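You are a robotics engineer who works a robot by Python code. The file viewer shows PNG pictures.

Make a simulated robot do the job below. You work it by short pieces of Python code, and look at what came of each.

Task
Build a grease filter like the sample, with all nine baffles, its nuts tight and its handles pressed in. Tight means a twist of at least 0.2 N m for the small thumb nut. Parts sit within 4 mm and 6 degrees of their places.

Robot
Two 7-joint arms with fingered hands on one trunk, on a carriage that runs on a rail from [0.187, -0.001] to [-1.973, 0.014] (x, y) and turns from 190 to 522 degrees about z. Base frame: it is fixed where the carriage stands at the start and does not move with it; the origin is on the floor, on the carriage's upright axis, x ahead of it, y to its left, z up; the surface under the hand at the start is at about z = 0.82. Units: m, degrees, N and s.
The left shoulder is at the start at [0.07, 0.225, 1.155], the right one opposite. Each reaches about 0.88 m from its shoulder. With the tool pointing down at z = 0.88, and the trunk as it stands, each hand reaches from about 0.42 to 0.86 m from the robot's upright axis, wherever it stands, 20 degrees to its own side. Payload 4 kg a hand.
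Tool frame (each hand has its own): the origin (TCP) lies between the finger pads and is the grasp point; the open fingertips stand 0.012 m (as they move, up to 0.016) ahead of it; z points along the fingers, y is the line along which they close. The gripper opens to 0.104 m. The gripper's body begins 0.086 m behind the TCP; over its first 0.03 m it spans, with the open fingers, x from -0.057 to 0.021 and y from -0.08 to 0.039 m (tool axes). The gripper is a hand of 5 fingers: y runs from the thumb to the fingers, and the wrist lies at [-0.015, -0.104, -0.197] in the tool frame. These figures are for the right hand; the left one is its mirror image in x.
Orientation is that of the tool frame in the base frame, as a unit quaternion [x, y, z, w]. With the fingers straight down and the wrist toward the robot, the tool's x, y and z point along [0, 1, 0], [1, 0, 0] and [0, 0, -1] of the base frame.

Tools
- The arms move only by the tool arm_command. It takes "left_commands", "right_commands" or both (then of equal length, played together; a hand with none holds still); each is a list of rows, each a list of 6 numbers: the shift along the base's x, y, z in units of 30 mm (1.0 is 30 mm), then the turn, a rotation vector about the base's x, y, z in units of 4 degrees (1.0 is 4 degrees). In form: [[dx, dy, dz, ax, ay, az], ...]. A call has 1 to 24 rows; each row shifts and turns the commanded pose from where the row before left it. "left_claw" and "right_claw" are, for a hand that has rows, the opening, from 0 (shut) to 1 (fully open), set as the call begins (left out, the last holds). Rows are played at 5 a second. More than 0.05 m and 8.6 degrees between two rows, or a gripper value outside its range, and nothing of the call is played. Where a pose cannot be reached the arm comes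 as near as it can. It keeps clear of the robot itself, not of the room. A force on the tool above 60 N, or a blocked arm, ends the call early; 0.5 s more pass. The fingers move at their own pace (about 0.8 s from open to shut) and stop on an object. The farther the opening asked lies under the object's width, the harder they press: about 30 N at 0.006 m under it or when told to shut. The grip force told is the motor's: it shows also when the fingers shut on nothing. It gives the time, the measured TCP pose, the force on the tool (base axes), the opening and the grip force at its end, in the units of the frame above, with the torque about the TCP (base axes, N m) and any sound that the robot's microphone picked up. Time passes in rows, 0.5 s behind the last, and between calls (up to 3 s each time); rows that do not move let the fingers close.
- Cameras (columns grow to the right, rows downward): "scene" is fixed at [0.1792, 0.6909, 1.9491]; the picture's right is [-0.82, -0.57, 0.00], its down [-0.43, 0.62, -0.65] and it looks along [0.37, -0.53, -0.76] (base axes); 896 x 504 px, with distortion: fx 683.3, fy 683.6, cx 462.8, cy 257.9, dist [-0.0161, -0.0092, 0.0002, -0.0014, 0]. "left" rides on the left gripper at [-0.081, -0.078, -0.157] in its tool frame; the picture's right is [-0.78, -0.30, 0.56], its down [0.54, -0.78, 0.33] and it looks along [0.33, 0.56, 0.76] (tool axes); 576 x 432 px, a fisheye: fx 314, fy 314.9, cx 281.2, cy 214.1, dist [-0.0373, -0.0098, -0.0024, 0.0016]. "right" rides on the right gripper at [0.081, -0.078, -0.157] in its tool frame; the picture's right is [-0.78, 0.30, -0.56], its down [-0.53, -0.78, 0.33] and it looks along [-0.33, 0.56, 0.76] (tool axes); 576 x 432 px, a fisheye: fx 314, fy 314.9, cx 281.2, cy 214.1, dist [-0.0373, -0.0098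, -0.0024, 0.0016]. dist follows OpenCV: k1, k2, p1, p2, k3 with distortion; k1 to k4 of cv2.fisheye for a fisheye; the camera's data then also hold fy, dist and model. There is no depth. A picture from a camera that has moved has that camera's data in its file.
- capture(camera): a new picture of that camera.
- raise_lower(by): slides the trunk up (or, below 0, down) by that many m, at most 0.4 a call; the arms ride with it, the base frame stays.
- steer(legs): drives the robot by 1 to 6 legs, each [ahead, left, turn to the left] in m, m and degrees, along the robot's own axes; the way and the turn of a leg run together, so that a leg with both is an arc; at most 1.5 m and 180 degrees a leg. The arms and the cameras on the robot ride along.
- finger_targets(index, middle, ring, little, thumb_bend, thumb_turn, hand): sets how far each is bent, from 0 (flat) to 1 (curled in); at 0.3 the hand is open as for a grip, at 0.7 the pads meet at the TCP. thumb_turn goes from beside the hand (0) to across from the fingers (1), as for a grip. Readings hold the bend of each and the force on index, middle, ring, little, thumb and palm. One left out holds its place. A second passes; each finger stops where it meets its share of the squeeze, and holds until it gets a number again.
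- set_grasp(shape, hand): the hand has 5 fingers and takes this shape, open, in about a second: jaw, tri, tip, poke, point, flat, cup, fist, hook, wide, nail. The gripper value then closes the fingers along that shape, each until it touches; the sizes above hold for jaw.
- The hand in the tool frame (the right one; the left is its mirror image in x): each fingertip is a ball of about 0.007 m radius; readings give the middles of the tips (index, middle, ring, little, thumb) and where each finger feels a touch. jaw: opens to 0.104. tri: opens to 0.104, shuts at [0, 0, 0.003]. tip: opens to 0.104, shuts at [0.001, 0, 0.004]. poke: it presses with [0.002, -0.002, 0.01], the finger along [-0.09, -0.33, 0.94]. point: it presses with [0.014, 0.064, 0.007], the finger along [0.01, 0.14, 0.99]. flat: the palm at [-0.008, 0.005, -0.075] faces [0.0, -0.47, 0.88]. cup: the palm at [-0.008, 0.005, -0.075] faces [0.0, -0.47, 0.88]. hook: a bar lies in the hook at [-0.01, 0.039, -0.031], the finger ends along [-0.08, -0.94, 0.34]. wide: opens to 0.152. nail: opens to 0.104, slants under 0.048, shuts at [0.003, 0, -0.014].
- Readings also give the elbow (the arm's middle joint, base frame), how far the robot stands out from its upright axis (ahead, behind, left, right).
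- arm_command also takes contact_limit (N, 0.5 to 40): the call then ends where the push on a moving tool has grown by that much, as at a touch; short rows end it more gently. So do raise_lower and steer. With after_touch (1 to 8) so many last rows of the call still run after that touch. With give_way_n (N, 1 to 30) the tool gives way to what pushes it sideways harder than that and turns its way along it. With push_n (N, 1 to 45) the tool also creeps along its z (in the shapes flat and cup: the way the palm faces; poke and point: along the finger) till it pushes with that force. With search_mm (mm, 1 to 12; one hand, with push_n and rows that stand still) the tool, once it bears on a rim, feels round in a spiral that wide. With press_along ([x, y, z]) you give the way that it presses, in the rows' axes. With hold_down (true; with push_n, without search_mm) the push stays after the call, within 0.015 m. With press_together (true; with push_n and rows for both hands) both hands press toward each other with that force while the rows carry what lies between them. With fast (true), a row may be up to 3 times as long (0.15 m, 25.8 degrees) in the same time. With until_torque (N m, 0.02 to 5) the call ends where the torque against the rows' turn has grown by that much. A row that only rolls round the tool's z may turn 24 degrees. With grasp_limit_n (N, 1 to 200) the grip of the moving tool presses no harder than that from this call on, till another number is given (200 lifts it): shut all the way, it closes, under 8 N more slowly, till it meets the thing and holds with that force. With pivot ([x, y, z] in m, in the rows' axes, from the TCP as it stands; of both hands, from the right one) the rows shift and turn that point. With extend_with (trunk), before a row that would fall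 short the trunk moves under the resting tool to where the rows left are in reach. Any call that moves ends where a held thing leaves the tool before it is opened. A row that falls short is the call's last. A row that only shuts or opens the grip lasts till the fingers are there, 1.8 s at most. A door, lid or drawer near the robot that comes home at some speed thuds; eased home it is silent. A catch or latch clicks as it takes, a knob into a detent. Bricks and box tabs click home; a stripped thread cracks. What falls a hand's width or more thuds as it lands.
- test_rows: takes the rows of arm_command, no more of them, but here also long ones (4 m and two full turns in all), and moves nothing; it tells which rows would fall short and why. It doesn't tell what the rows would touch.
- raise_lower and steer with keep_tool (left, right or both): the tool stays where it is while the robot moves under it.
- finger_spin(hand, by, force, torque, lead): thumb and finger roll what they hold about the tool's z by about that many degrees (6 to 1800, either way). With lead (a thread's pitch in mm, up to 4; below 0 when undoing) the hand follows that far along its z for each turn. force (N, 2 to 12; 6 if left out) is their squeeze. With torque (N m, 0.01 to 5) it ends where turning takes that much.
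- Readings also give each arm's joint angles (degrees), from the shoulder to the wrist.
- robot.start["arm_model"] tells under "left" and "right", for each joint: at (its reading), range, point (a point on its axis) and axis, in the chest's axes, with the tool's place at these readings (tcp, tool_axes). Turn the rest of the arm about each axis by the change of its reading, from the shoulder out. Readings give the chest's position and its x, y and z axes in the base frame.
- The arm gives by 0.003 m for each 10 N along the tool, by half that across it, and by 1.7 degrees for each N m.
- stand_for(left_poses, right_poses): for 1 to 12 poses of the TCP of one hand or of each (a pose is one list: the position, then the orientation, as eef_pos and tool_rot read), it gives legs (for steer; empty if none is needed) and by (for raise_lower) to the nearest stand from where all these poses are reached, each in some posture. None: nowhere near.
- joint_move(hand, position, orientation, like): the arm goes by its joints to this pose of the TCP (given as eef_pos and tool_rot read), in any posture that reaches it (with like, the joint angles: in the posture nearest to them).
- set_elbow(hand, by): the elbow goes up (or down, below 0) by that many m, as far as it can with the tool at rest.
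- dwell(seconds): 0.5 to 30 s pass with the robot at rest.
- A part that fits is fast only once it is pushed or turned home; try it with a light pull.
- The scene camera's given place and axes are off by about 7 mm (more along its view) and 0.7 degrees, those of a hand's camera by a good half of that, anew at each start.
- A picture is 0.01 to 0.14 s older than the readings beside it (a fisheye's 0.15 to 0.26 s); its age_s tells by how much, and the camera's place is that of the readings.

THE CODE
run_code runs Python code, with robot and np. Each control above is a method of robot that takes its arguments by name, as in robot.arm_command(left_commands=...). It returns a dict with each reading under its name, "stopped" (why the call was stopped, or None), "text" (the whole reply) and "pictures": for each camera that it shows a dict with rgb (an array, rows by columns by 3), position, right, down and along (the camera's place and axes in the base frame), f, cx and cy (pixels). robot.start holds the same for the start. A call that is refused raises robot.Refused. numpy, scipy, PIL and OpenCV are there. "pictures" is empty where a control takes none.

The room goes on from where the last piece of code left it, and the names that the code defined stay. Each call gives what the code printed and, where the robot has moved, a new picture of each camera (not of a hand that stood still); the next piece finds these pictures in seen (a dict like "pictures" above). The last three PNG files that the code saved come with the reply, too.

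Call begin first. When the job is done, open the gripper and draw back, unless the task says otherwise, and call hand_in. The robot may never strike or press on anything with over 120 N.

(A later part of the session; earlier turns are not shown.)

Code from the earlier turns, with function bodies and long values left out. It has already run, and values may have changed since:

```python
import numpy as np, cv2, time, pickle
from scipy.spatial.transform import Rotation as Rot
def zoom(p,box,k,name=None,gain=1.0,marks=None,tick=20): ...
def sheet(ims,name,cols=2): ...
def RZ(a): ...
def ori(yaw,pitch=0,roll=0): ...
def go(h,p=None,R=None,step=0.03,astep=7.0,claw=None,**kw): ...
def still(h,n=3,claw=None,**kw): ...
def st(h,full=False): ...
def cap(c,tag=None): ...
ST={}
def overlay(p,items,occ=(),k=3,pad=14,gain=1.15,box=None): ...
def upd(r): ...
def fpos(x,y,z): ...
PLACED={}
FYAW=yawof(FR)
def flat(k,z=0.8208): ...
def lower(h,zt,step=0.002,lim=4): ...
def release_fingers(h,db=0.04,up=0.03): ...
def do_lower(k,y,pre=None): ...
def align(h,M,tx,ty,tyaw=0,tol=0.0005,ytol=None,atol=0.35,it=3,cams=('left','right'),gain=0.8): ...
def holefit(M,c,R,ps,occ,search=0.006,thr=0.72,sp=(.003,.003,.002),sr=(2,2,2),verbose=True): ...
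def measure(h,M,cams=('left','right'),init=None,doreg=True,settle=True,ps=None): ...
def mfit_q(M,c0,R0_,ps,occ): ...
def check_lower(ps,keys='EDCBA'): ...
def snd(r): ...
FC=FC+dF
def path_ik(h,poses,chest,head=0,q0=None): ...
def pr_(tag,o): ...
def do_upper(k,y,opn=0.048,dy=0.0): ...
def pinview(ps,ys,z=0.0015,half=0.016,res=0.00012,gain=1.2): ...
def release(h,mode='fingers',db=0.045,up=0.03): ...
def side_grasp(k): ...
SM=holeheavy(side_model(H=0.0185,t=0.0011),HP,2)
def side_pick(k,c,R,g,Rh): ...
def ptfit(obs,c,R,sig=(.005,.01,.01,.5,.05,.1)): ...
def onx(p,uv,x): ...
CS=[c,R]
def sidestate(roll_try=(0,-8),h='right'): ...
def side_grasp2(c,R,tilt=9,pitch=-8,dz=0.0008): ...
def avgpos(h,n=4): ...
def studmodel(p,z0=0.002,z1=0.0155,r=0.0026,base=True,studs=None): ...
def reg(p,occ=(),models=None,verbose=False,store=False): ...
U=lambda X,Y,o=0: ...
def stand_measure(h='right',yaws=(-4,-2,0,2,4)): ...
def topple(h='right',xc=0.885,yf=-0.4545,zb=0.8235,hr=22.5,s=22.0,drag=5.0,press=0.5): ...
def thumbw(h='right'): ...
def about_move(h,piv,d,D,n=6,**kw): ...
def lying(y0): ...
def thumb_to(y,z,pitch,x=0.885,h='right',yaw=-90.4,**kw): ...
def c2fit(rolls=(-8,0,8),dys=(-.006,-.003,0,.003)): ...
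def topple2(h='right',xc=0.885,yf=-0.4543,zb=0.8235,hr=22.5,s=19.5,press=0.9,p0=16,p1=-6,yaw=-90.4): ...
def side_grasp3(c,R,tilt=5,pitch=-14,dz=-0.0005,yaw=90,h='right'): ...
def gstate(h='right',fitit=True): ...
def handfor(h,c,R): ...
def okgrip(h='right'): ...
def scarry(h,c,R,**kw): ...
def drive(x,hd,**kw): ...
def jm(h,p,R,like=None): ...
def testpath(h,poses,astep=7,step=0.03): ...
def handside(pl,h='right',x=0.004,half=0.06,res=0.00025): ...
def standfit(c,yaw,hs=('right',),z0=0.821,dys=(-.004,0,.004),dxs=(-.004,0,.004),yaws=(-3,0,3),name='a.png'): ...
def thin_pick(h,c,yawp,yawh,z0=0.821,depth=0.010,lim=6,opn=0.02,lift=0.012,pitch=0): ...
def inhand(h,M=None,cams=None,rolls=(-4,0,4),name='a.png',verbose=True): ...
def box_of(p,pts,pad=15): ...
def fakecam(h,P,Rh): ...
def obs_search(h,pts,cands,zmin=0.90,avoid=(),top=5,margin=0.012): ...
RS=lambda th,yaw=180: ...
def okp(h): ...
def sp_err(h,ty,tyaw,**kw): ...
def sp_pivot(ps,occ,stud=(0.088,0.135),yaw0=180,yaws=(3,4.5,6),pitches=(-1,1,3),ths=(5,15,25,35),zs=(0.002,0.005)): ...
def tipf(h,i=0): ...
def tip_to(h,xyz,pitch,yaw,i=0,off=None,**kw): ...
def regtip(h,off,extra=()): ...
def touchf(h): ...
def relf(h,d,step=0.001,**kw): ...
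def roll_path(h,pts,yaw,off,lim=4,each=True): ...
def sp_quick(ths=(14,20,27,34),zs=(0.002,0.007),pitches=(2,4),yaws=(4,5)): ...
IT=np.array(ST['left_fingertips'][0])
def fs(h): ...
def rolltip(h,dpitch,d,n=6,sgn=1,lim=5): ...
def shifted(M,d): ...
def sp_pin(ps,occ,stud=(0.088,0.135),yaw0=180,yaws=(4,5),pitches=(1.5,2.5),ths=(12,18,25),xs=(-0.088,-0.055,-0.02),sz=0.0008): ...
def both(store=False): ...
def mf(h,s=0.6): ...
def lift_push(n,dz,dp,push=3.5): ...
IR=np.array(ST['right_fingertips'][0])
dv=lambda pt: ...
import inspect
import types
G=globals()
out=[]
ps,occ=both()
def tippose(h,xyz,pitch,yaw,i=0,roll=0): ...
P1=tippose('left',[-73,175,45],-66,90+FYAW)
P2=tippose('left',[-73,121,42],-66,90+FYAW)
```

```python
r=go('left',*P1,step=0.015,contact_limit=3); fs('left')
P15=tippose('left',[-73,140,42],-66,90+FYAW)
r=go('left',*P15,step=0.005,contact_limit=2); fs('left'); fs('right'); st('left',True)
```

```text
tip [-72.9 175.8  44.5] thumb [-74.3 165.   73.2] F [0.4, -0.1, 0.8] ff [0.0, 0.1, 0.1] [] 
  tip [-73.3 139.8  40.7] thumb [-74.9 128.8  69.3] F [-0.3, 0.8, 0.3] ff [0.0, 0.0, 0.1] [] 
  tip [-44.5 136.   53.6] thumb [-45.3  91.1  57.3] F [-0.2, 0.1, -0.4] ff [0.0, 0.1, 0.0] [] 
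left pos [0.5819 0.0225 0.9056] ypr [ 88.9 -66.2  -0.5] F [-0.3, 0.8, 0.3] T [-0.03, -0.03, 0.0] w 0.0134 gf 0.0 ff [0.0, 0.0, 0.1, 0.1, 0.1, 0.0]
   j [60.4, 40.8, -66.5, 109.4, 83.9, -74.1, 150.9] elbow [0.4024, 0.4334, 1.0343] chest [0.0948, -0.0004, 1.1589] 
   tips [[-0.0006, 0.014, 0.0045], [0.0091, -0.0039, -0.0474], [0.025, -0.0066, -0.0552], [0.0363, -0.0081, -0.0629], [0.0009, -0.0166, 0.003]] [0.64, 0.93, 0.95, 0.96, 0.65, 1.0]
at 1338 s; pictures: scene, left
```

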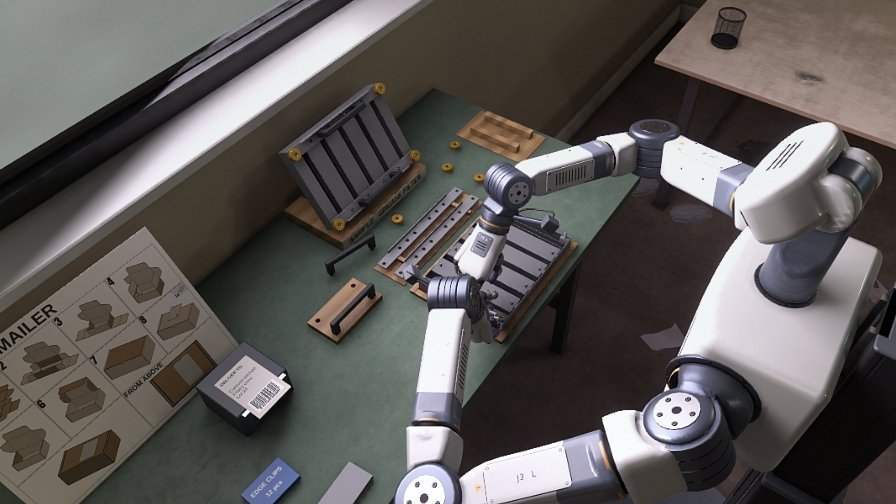

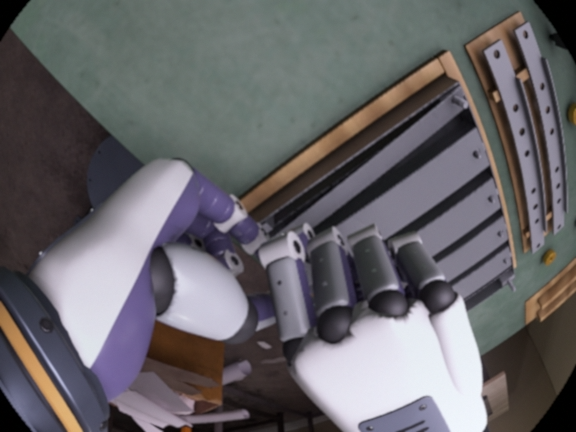

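```python
r=go('left',*P2,step=0.003,contact_limit=2); fs('left'); fs('right')
pr=cap('right'); pl=cap('left')
sheet([zoom(pr,(130,80,420,370),2.6,gain=1.3),zoom(pl,(150,130,440,420),2.6,gain=1.3)],'a.png',2)
```

```text
tip [-74.4 121.   42.8] thumb [-75.8 109.8  71.3] F [-0.8, 0.3, 0.5] ff [0.1, 0.0, 0.0] [] 
  tip [-44.5 136.2  53.7] thumb [-45.3  91.3  57.4] F [0.6, 0.0, -0.1] ff [0.0, 0.0, 0.2] []
at 1340 s; pictures: scene, left, a.png
```

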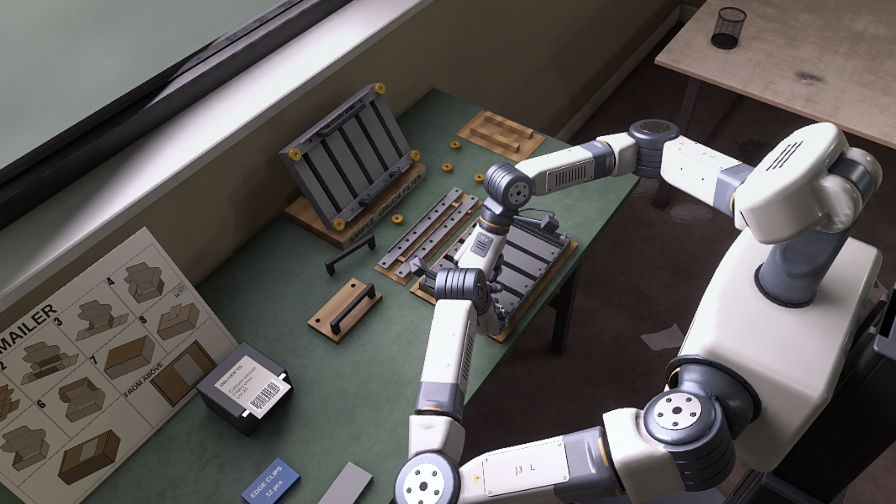

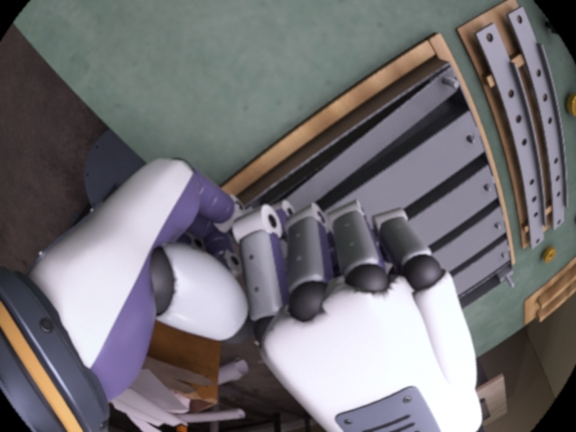

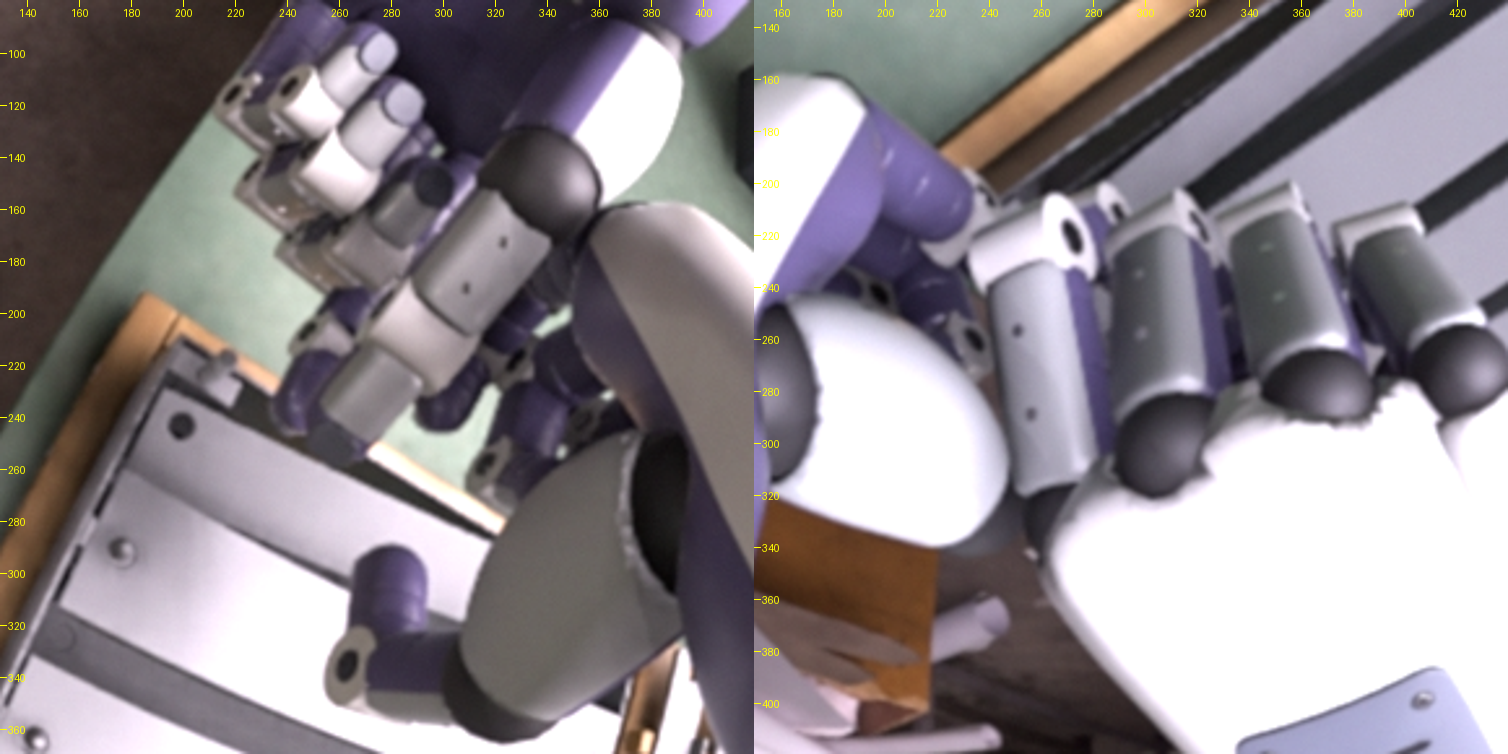

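```python
relf('right',[15,-5,10],step=0.006)
r=tip_to('left',[-72,123,16],-66,90+FYAW,step=0.005,contact_limit=2); fs('left')
r=relf('left',[0,0,-12],step=0.001,contact_limit=1.2); fs('left'); print(mf('left'))
pr=cap('right'); pl=cap('left')
sheet([zoom(pr,(130,80,420,370),2.6,gain=1.3),zoom(pl,(150,130,440,420),2.6,gain=1.3)],'a.png',2)
```

```text
tip [-71.3 122.8  16.5] thumb [-72.9 111.8  45.1] F [0.2, 0.9, -0.3] ff [0.1, 0.0, 0.0] [] 
  STOP: stopped in row 10 (left hand): the force on the tool changed by as much as was asked; the commanded pose now lies on the row's line, as far along as the tool got
  tip [-69.7 122.5   8.7] thumb [-71.3 111.5  37.3] F [0.5, -0.4, 2.1] ff [2.3, 0.0, 0.0] [(0, [-69.3, 142.9, 0.0])] beta -23 r 22.1
[ 0.54 -0.65  2.09]
at 1346 s; pictures: scene, right, left, a.png
```

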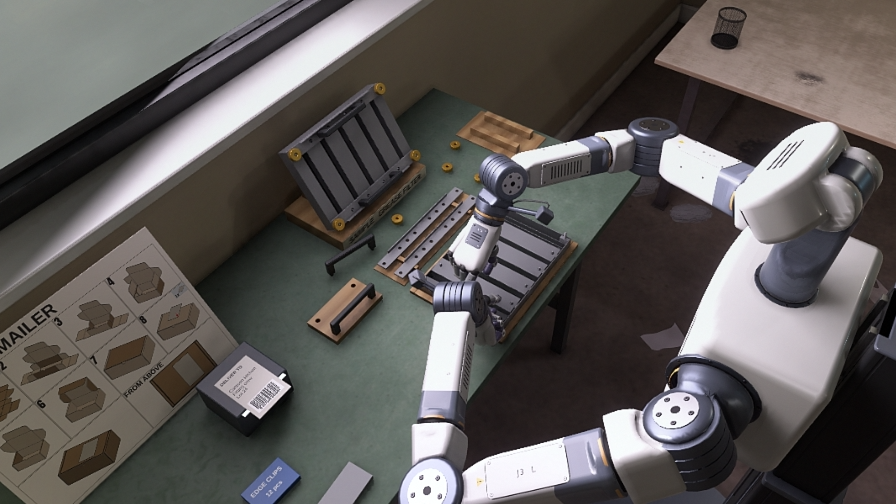

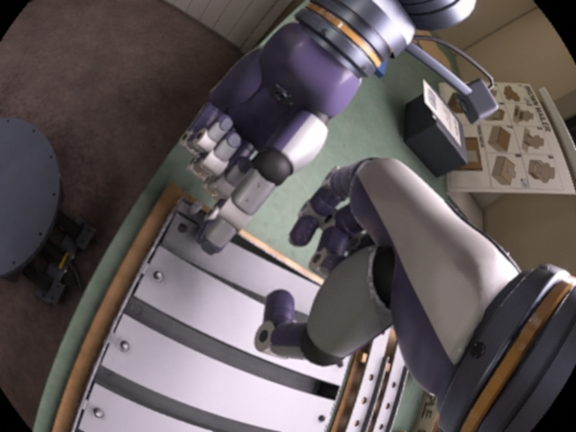

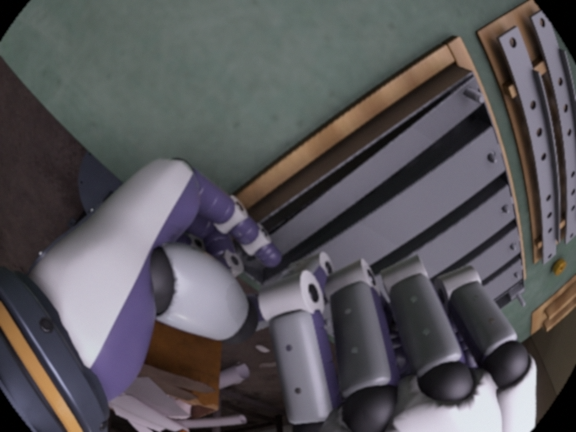

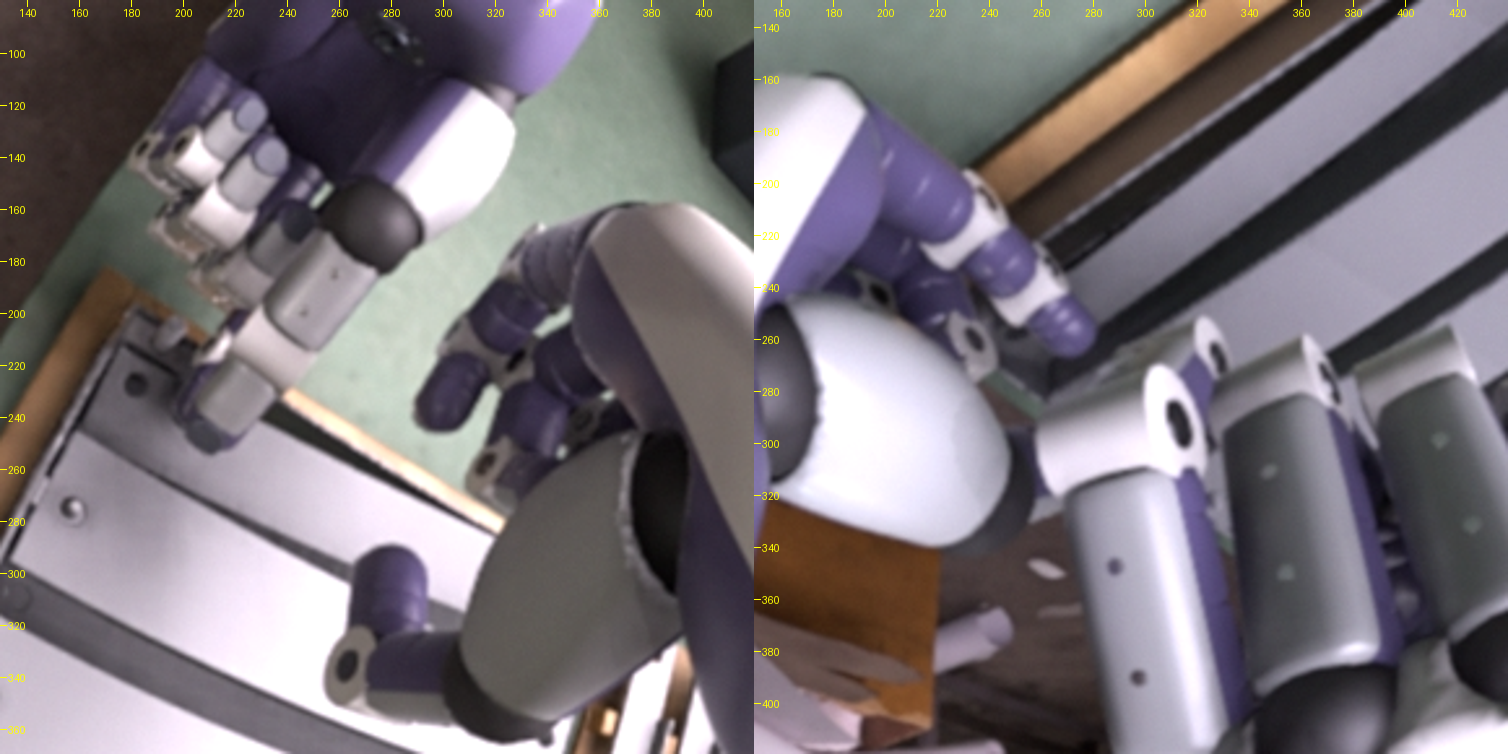

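```python
relf('left',[0,0,4],step=0.002)
r=tip_to('left',[-73,158,11],-58,90+FYAW,step=0.006,contact_limit=3); fs('left')
r=tip_to('right',[-45,139,16],-3,90+FYAW,step=0.006,contact_limit=3); fs('right')
r=tip_to('right',[-45,139.5,11],-3,90+FYAW,step=0.002,contact_limit=3); fs('right')
r=relf('right',[0,0,-7],step=0.001,contact_limit=1.0); fs('right'); print(mf('right'))
```

```text
tip [-72.2 157.9  13.3] thumb [-74.3 142.1  40.8] F [0.3, 0.5, -0.4] ff [0.0, 0.0, 0.1] [] 
  tip [-44.6 138.   16. ] thumb [-45.4  93.1  19.7] F [-0.1, -0.7, -0.7] ff [0.0, 0.0, 0.1] [] 
  tip [-45.8 140.5  12.2] thumb [-47.1  95.6  15.7] F [-0.1, 0.0, 0.0] ff [0.0, 0.0, 0.0] [] 
  STOP: stopped in row 7 (right hand): the force on the tool changed by as much as was asked; the commanded pose now lies on the row's line, as far along as the tool got
  tip [-45.5 140.    6.7] thumb [-46.8  95.2  10.1] F [-0.5, 0.5, 0.4] ff [0.8, 0.1, 0.0] [(0, [-48.5, 140.8, 0.2])] beta -83 r 7.2
[-0.38 -0.28  1.62]
at 1354 s; pictures: scene, right, left
```

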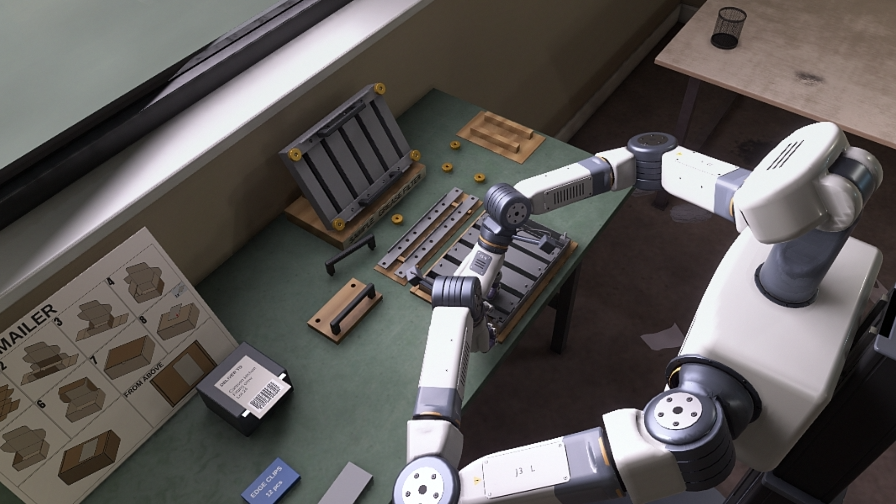

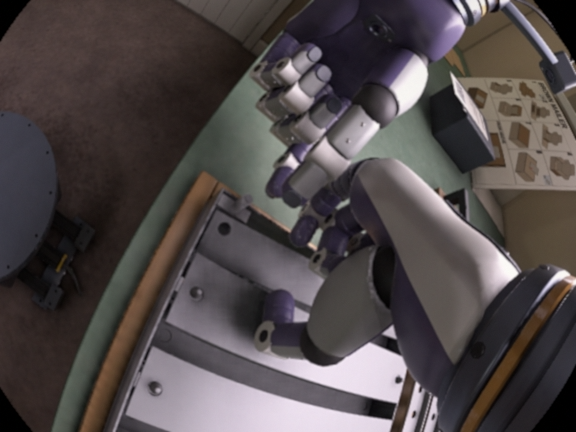

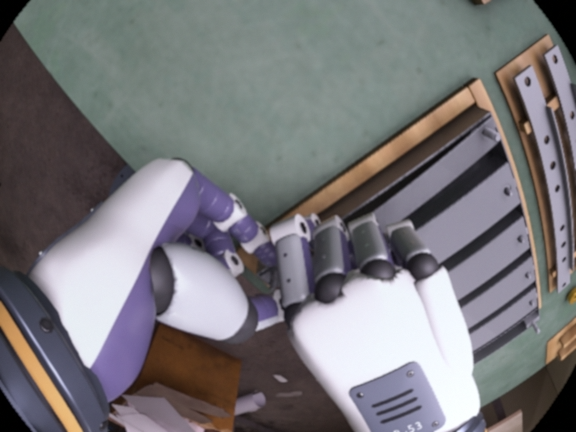

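```python
for i in range(4):
    r=relf('right',[0,-1.5,0],step=0.0005,contact_limit=3.0); fs('right'); f=mf('right'); print(np.round(f,1))
    if f[1]>2.5: break
pr=cap('right'); pl=cap('left')
sheet([zoom(pr,(200,140,380,320),4,gain=1.5),zoom(pl,(200,150,380,330),4,gain=1.5)],'a.png',2)
```

```text
tip [-46.2 140.8   4.4] thumb [-47.2  94.8   8.5] F [-0.4, 0.4, 1.3] ff [0.7, 0.1, 0.0] [(0, [-50.4, 141.3, -3.3])] beta -86 r 8.8
[-0.2  0.   0.1]
  tip [-45.4 137.5   8.2] thumb [-46.2  92.2  11. ] F [-0.6, -1.0, -0.4] ff [0.0, 0.1, 0.1] [] 
[ 0.2 -0.4 -0.1]
  tip [-46.3 135.7   5.8] thumb [-46.8  91.7   9.9] F [-0.9, 0.2, 0.5] ff [0.8, 0.1, 0.1] [(0, [-45.5, 131.2, 0.5])] beta -50 r 7.0
[-0.5  0.5  0.4]
  tip [-46.6 134.6   6.4] thumb [-47.2  90.6  10.6] F [0.4, -0.2, -0.2] ff [0.2, 0.0, 0.0] [] 
[0.1 0.1 0.4]
at 1360 s; pictures: scene, right, a.png
```

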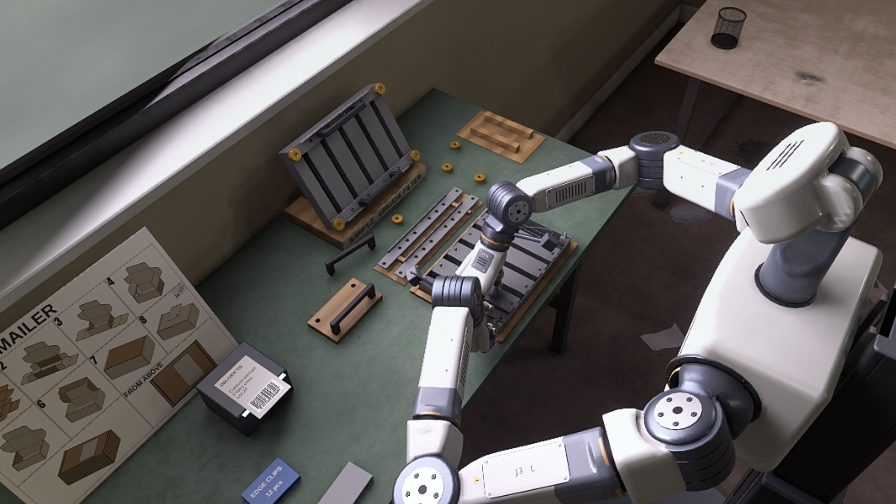

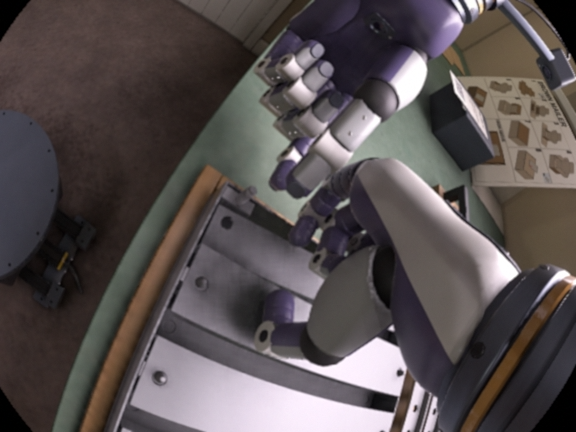

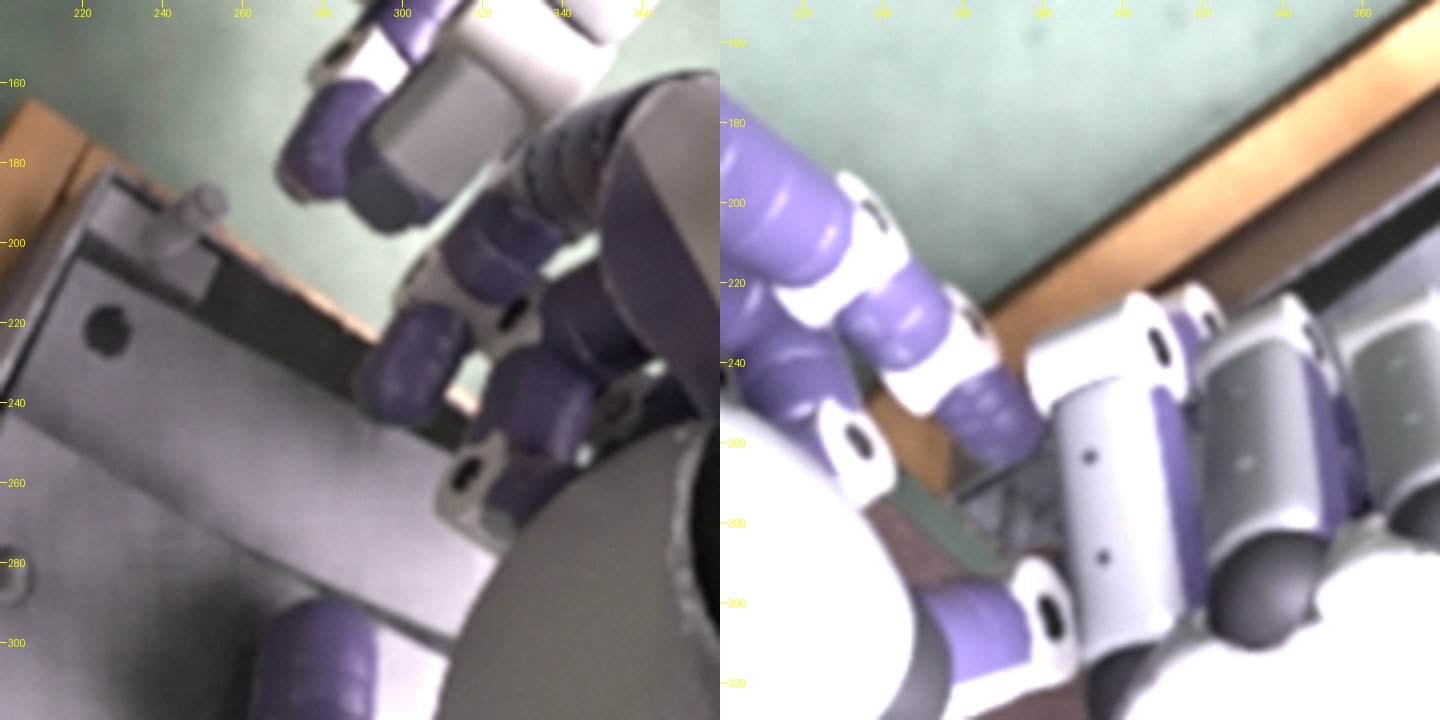

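```python
for i in range(4):
    r=relf('right',[0,-1.0,-0.15],step=0.0005,contact_limit=3.0); fs('right'); f=mf('right'); print(np.round(f,1))
    if f[1]>2.2: break
pr=cap('right'); pl=cap('left')
sheet([zoom(pr,(200,140,380,320),4,gain=1.5),zoom(pl,(200,150,380,330),4,gain=1.5)],'a.png',2)
```

```text
tip [-45.6 132.1   5.9] thumb [-46.2  88.1  10.1] F [-0.8, 0.3, 1.1] ff [0.0, 0.0, 0.0] [] 
[-0.2 -0.2 -0.3]
  tip [-44.7 133.    5.1] thumb [-45.3  89.    9.3] F [0.7, -0.4, 1.2] ff [0.0, 0.0, 0.0] [] 
[ 0.1  0.1 -0.1]
  tip [-44.9 133.3   5.1] thumb [-45.4  89.3   9.3] F [-0.2, -0.3, 0.6] ff [0.0, 0.0, 0.0] [] 
[-0.2  0.2 -0.2]
  tip [-46.6 130.1   6.2] thumb [-47.2  86.1  10.4] F [0.5, -0.4, 1.0] ff [0.0, 0.0, 0.1] [] 
[ 0.1 -0.2 -0.1]
at 1366 s; pictures: scene, right, a.png
```

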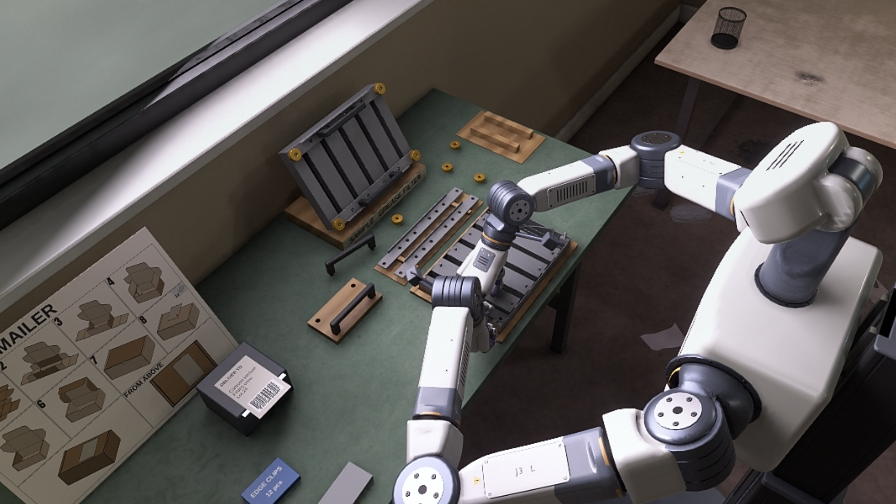

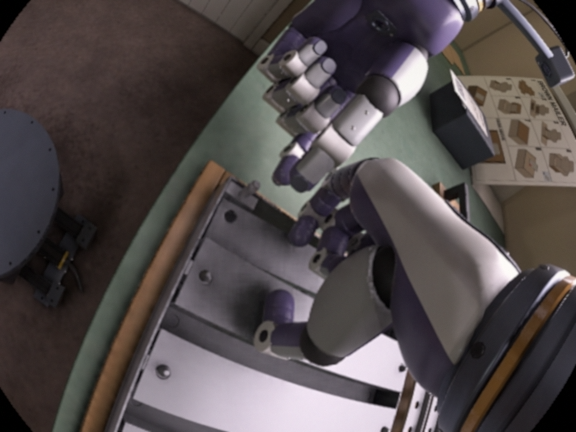

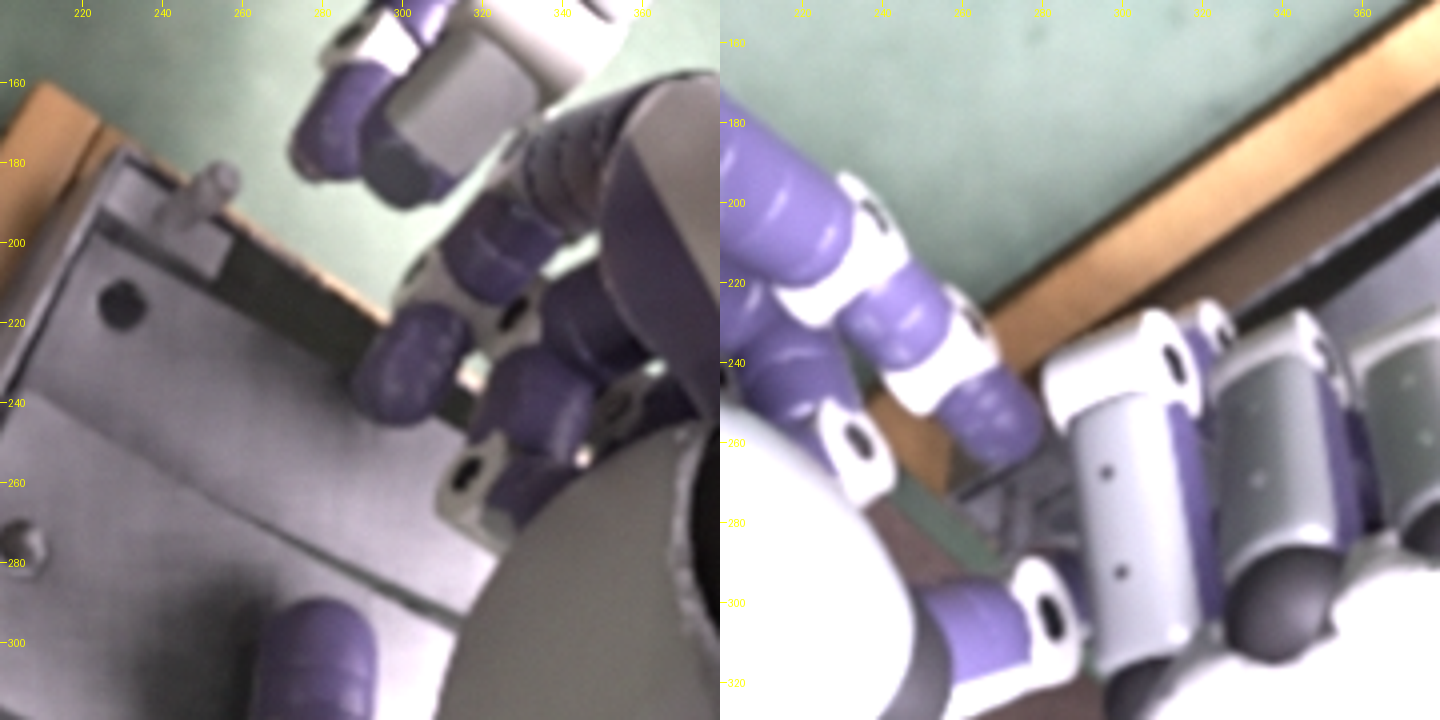

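```python
relf('right',[0,6,3],step=0.002); fs('right')
ps,occ=both()
c,R=sp_pin(ps,occ,xs=(-0.088,-0.045,0.0))
sheet([overlay(p,[(SM,c,R)],occ=occ,k=4,gain=1.4) for p in ps],'a.png',2)
```

```text
tip [-46.8 136.8  10.2] thumb [-47.4  92.8  14.4] F [0.1, 0.3, 0.5] ff [0.0, 0.0, 0.0] [] 
  reg left [ 1.3  0.5 -0.6] n105
  reg right [-1.1  1.7  0.2] n51
0.71  in frame (mm) x 0.1 y 128.0 z -0.9 yaw,pitch,roll [-175.33    2.08  -15.97]
0.71  in frame (mm) x 0.1 y 128.0 z -0.9 yaw,pitch,roll [-175.33    2.08  -15.97]
   [('hole', [-87.6, 120.8, -4.1]), ('edge', [-88.2, 127.5, -2.2]), ('bend', [-85.8, 101.7, -9.6])]
   [('hole', [-44.8, 124.3, -2.6]), ('edge', [-45.4, 131.0, -0.7]), ('bend', [-43.0, 105.2, -8.1])]
   [('hole', [0.1, 128.0, -0.9]), ('edge', [-0.6, 134.7, 1.0]), ('bend', [1.8, 108.9, -6.4])]
   [('hole', [87.7, 135.2, 2.2]), ('edge', [87.1, 141.9, 4.2]), ('bend', [89.5, 116.0, -3.3])]
at 1367 s; pictures: scene, right, a.png
```

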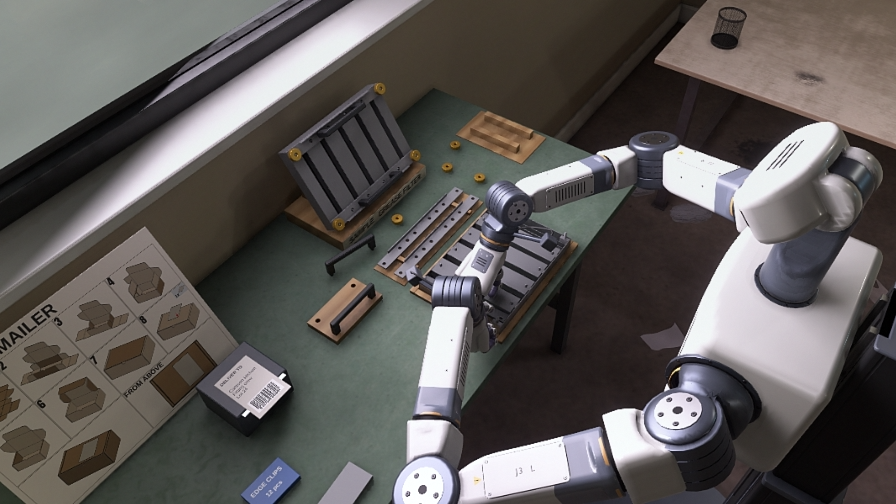

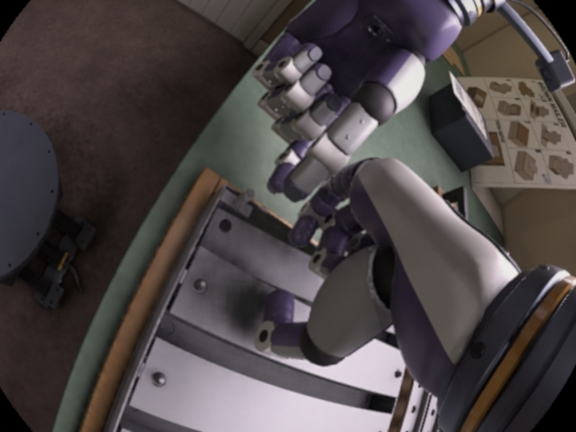

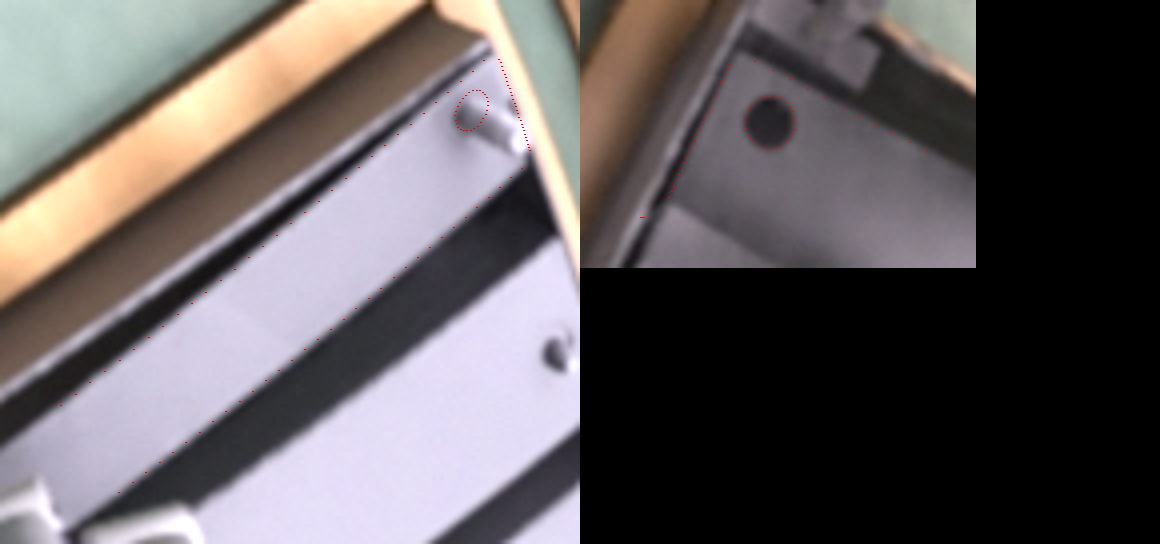

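```python
relf('right',[20,-10,35],step=0.01)
upd(robot.set_grasp(shape='poke',hand='right')); st('right',True)
r=tip_to('right',[40,115,20],5,90+FYAW,step=0.01,contact_limit=3); fs('right')
r=tip_to('right',[40,115,9],5,90+FYAW,step=0.003,contact_limit=3); fs('right')
r=relf('right',[0,0,-14],step=0.001,contact_limit=2.0); fs('right'); print(mf('right'))
relf('right',[0,0,20],step=0.004)
ps,occ=both()
c,R=sp_pin(ps,occ,xs=(-0.088,-0.05,0.0))
```

```text
right pos [ 0.6311 -0.011   0.8827] ypr [89.1 -2.6 -0. ] F [-0.1, 0.7, 0.4] T [-0.01, 0.02, -0.03] w 0.0 gf 0.1 ff [0.0, 0.0, 0.0, 0.1, 0.1, 0.0]
   j [70.3, 27.3, -74.4, 88.3, 91.0, -66.5, -34.6] elbow [0.4579, -0.3645, 1.0607] chest [0.0955, 0.0006, 1.1607] 
   tips [[0.0017, 0.0039, 0.004], [-0.009, -0.0032, -0.0441], [-0.0245, -0.0072, -0.0493], [-0.0382, -0.0084, -0.0564], [0.0112, 0.0008, -0.0386]] [0.7, 0.91, 0.91, 0.93, 1.0, 0.95]
  tip [ 40.3 110.2  20.8] thumb [ 37.1 102.5  64.9] F [0.3, 0.2, 0.4] ff [0.0, 0.0, 0.0] [] 
  tip [ 39.3 116.2   9.2] thumb [ 36.3 108.2  53.3] F [-0.3, 0.4, -0.5] ff [0.0, 0.1, 0.1] [] 
  STOP: stopped in row 7 (right hand): the force on the tool changed by as much as was asked; the commanded pose now lies on the row's line, as far along as the tool got
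  tip [ 40.2 115.4   4.7] thumb [ 36.4 108.3  49.9] F [0.1, 0.5, 0.3] ff [0.2, 0.0, 0.0] [(0, [36.8, 120.4, -2.0])] beta -54 r 9.0
[ 0.06 -0.08  0.18]
  reg left [-1.9  1.6 -0.4] n80
  reg right [ 2.4 -0.9 -0.3] n50
0.38  in frame (mm) x 1.3 y 127.1 z -0.3 yaw,pitch,roll [-174.87    2.38  -17.9 ]
0.38  in frame (mm) x 0.7 y 128.9 z 2.7 yaw,pitch,roll [-175.93    0.86  -18.79]
   [('hole', [-86.2, 119.2, -3.9]), ('edge', [-86.9, 125.8, -1.8]), ('bend', [-84.3, 100.3, -10.1])]
   [('hole', [-48.4, 122.6, -2.3]), ('edge', [-49.1, 129.2, -0.2]), ('bend', [-46.5, 103.7, -8.5])]
   [('hole', [1.3, 127.1, -0.3]), ('edge', [0.6, 133.7, 1.9]), ('bend', [3.3, 108.1, -6.4])]
   [('hole', [88.9, 134.9, 3.4]), ('edge', [88.2, 141.6, 5.5]), ('bend', [90.9, 116.0, -2.7])]
at 1379 s; pictures: scene, right
```

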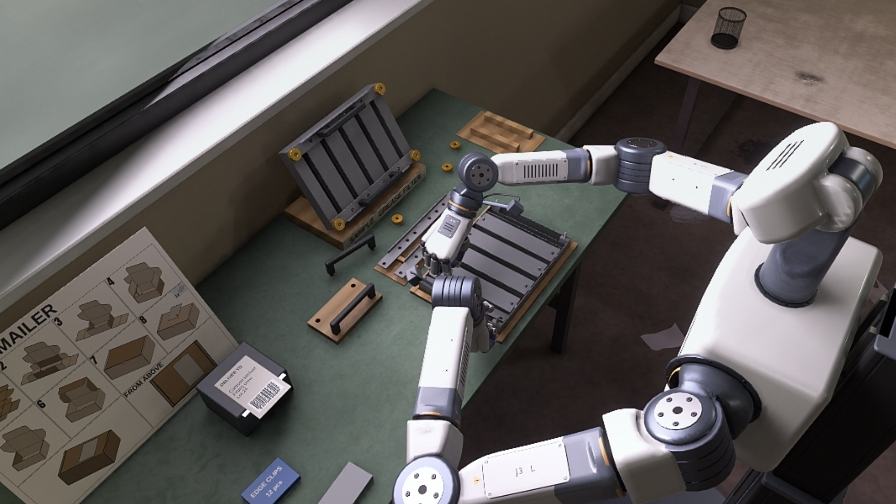

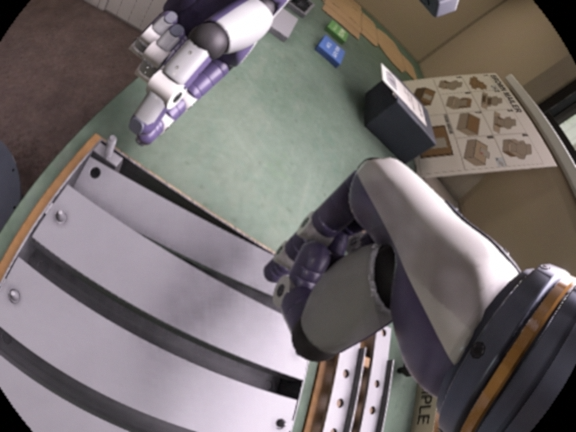

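```python
r=tip_to('right',[40,113,8],0,90+FYAW,step=0.004,contact_limit=3); fs('right')
for i in range(5):
    r=relf('right',[0,0,-1.5],step=0.00075); fs('right'); f=mf('right'); print(np.round(f,1))
    if f[2]>1.8: break
relf('right',[0,0,25],step=0.004)
tip_to('right',[-30,135,45],-3,90+FYAW,step=0.015)
upd(robot.set_grasp(shape='nail',hand='right'))
still('right',6,claw=0.030/0.104,grasp_limit_n=4)
ps,occ=both()
c,R=sp_pin(ps,occ,xs=(-0.088,-0.05,0.0))
```

```text
tip [ 41.5 112.3   7.8] thumb [ 38.  109.   52.5] F [-0.3, -0.3, 0.0] ff [0.0, 0.0, 0.1] [] 
  tip [ 40.4 111.6   6.4] thumb [ 36.9 108.3  51.1] F [-0.6, 0.3, 1.0] ff [0.0, 0.0, 0.0] [] 
[-0.2  0.1  0.4]
  tip [ 41.6 111.2   3.4] thumb [ 38.1 107.9  48.1] F [0.5, -0.3, 0.2] ff [0.0, 0.0, 0.0] [] 
[0.3 0.  0. ]
  tip [ 39.9 113.1   4.1] thumb [ 36.4 109.8  48.8] F [0.0, 0.9, 1.2] ff [1.7, 0.0, 0.1] [(0, [37.0, 115.8, -4.1])] beta -72 r 9.1
[ 0.1 -0.   2.5]
  reg left [ 0.2 -0.1  0.1] n101
  reg right [ 2.6 -0.2 -0. ] n51
0.43  in frame (mm) x 0.7 y 128.2 z -1.5 yaw,pitch,roll [-175.42    1.82  -18.03]
0.43  in frame (mm) x 0.7 y 128.2 z -1.5 yaw,pitch,roll [-175.42    1.82  -18.03]
   [('hole', [-87.0, 121.2, -4.3]), ('edge', [-87.6, 127.8, -2.2]), ('bend', [-85.3, 102.3, -10.5])]
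   [('hole', [-49.1, 124.2, -3.1]), ('edge', [-49.7, 130.9, -1.0]), ('bend', [-47.4, 105.3, -9.3])]
   [('hole', [0.7, 128.2, -1.5]), ('edge', [0.1, 134.9, 0.6]), ('bend', [2.4, 109.3, -7.7])]
   [('hole', [88.4, 135.2, 1.3]), ('edge', [87.8, 141.9, 3.4]), ('bend', [90.1, 116.3, -4.9])]
at 1391 s; pictures: scene, right
```

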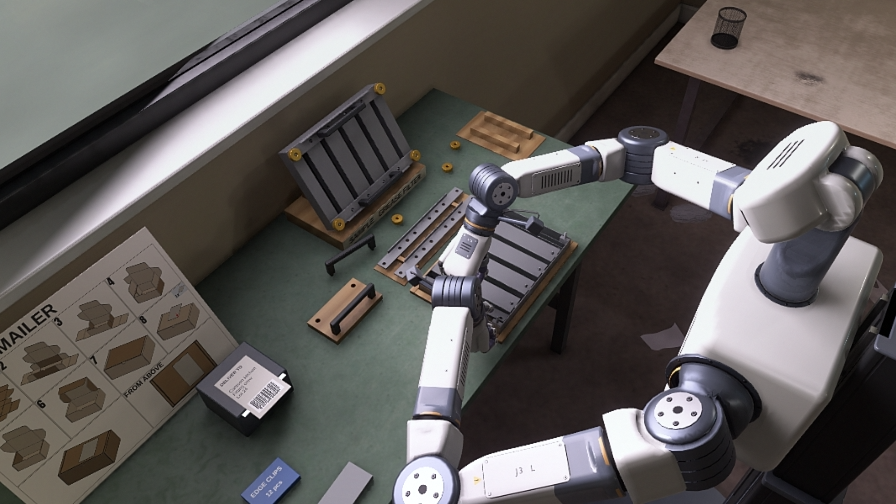

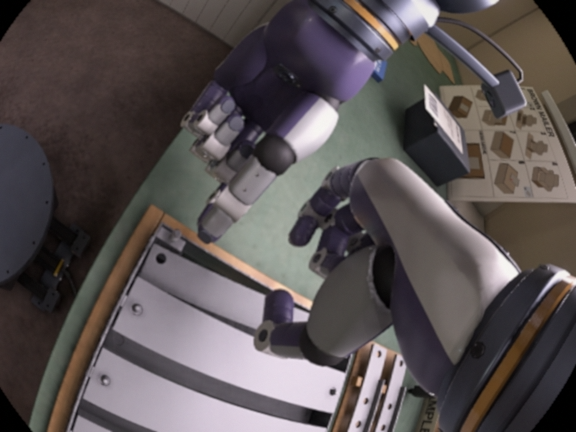

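```python
ps,occ=both()
for th in (14,20,26,30):
    c,R=sp_pin(ps,occ,ths=(th,),xs=(-0.05,))
sheet([overlay(p,[(SM,c,R)],occ=occ,k=3.5,gain=1.4) for p in ps],'a.png',2)
```

```text
reg left [ 0.1 -0.   0. ] n115
  reg right [ 2.7 -0.1 -0. ] n51
0.42  in frame (mm) x 0.8 y 128.2 z -1.4 yaw,pitch,roll [-175.44    1.93  -18.18]
0.42  in frame (mm) x 0.7 y 128.2 z -1.5 yaw,pitch,roll [-175.44    1.94  -18.21]
   [('hole', [-49.0, 124.2, -3.1]), ('edge', [-49.6, 130.9, -0.9]), ('bend', [-47.3, 105.3, -9.4])]
   [('hole', [88.4, 135.2, 1.5]), ('edge', [87.8, 141.8, 3.7]), ('bend', [90.2, 116.3, -4.7])]
0.41  in frame (mm) x 0.7 y 128.3 z -1.5 yaw,pitch,roll [-175.43    2.11  -18.45]
0.41  in frame (mm) x 0.7 y 128.2 z -1.4 yaw,pitch,roll [-175.43    2.09  -18.44]
   [('hole', [-49.1, 124.3, -3.3]), ('edge', [-49.8, 130.9, -1.1]), ('bend', [-47.4, 105.4, -9.6])]
   [('hole', [88.3, 135.3, 1.8]), ('edge', [87.7, 141.9, 4.0]), ('bend', [90.1, 116.4, -4.5])]
0.40  in frame (mm) x 0.6 y 128.3 z -1.5 yaw,pitch,roll [-175.43    2.28  -18.74]
0.40  in frame (mm) x 0.6 y 128.3 z -1.4 yaw,pitch,roll [-175.43    2.26  -18.74]
   [('hole', [-49.2, 124.3, -3.4]), ('edge', [-49.9, 130.9, -1.2]), ('bend', [-47.5, 105.4, -9.9])]
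   [('hole', [88.2, 135.3, 2.0]), ('edge', [87.6, 141.9, 4.3]), ('bend', [90.0, 116.4, -4.4])]
0.39  in frame (mm) x 0.5 y 128.3 z -1.5 yaw,pitch,roll [-175.44    2.45  -19.03]
0.39  in frame (mm) x 0.6 y 128.3 z -1.5 yaw,pitch,roll [-175.49    2.68  -19.52]
   [('hole', [-49.3, 124.3, -3.6]), ('edge', [-49.9, 130.9, -1.3]), ('bend', [-47.5, 105.5, -10.1])]
   [('hole', [88.2, 135.3, 2.3]), ('edge', [87.5, 141.9, 4.6]), ('bend', [89.9, 116.5, -4.2])]
at 1391 s; pictures: a.png
```

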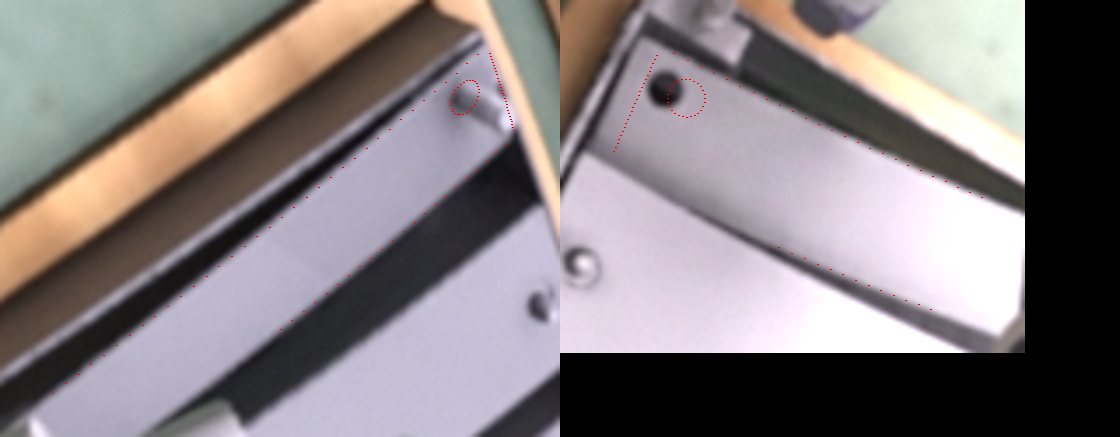

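```python
def tipavg(h,n=4,i=0):
    a=[]
    for k in range(n):
        still(h,1); a.append(tipf(h,i))
    return np.mean(a,0)
r=tip_to('right',[50,145.5,30],-3,90+FYAW,step=0.015,contact_limit=3)
r=tip_to('right',[50,145.5,11],-3,90+FYAW,step=0.004,contact_limit=3); fs('right')
for i in range(6):
    r=relf('right',[0,0,-1.0],step=0.001); f=mf('right'); fs('right'); print(np.round(f,1))
    if f[2]>0.7: break
```

```text
tip [ 50.6 147.2  10.9] thumb [ 49.9 103.1  14.7] F [0.2, 0.3, -0.1] ff [0.0, 0.1, 0.0] [] 
  tip [ 51.  145.4  10.9] thumb [ 50.3 101.3  14.7] F [-0.6, 0.0, -0.8] ff [0.1, 0.1, 0.0] [] 
[ 0.1 -0.2  0.1]
  tip [ 51.3 145.7   9.1] thumb [ 50.6 101.6  12.9] F [0.6, 0.3, -0.6] ff [0.0, 0.0, 0.0] [] 
[-0.1  0.1 -0.1]
  tip [ 50.6 147.1   7.1] thumb [ 49.9 103.   10.9] F [0.0, 0.0, -0.6] ff [0.0, 0.1, 0.0] [] 
[-0.2 -0.  -0. ]
  tip [ 50.8 146.2   7.1] thumb [ 50.1 102.1  10.9] F [0.1, -0.3, 0.9] ff [0.1, 0.0, 0.0] [] 
[ 0.1 -0.1 -0. ]
  tip [ 50.7 146.3   7.2] thumb [ 50.  102.2  11. ] F [0.6, -1.3, -0.1] ff [0.0, 0.0, 0.0] [] 
[-0.1 -0.   0.3]
  tip [ 50.2 146.7   6.1] thumb [ 49.5 102.6   9.9] F [0.2, -0.1, -0.5] ff [0.0, 0.0, 0.0] [] 
[ 0.1 -0.2  0.1]
at 1403 s; pictures: scene, right
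```

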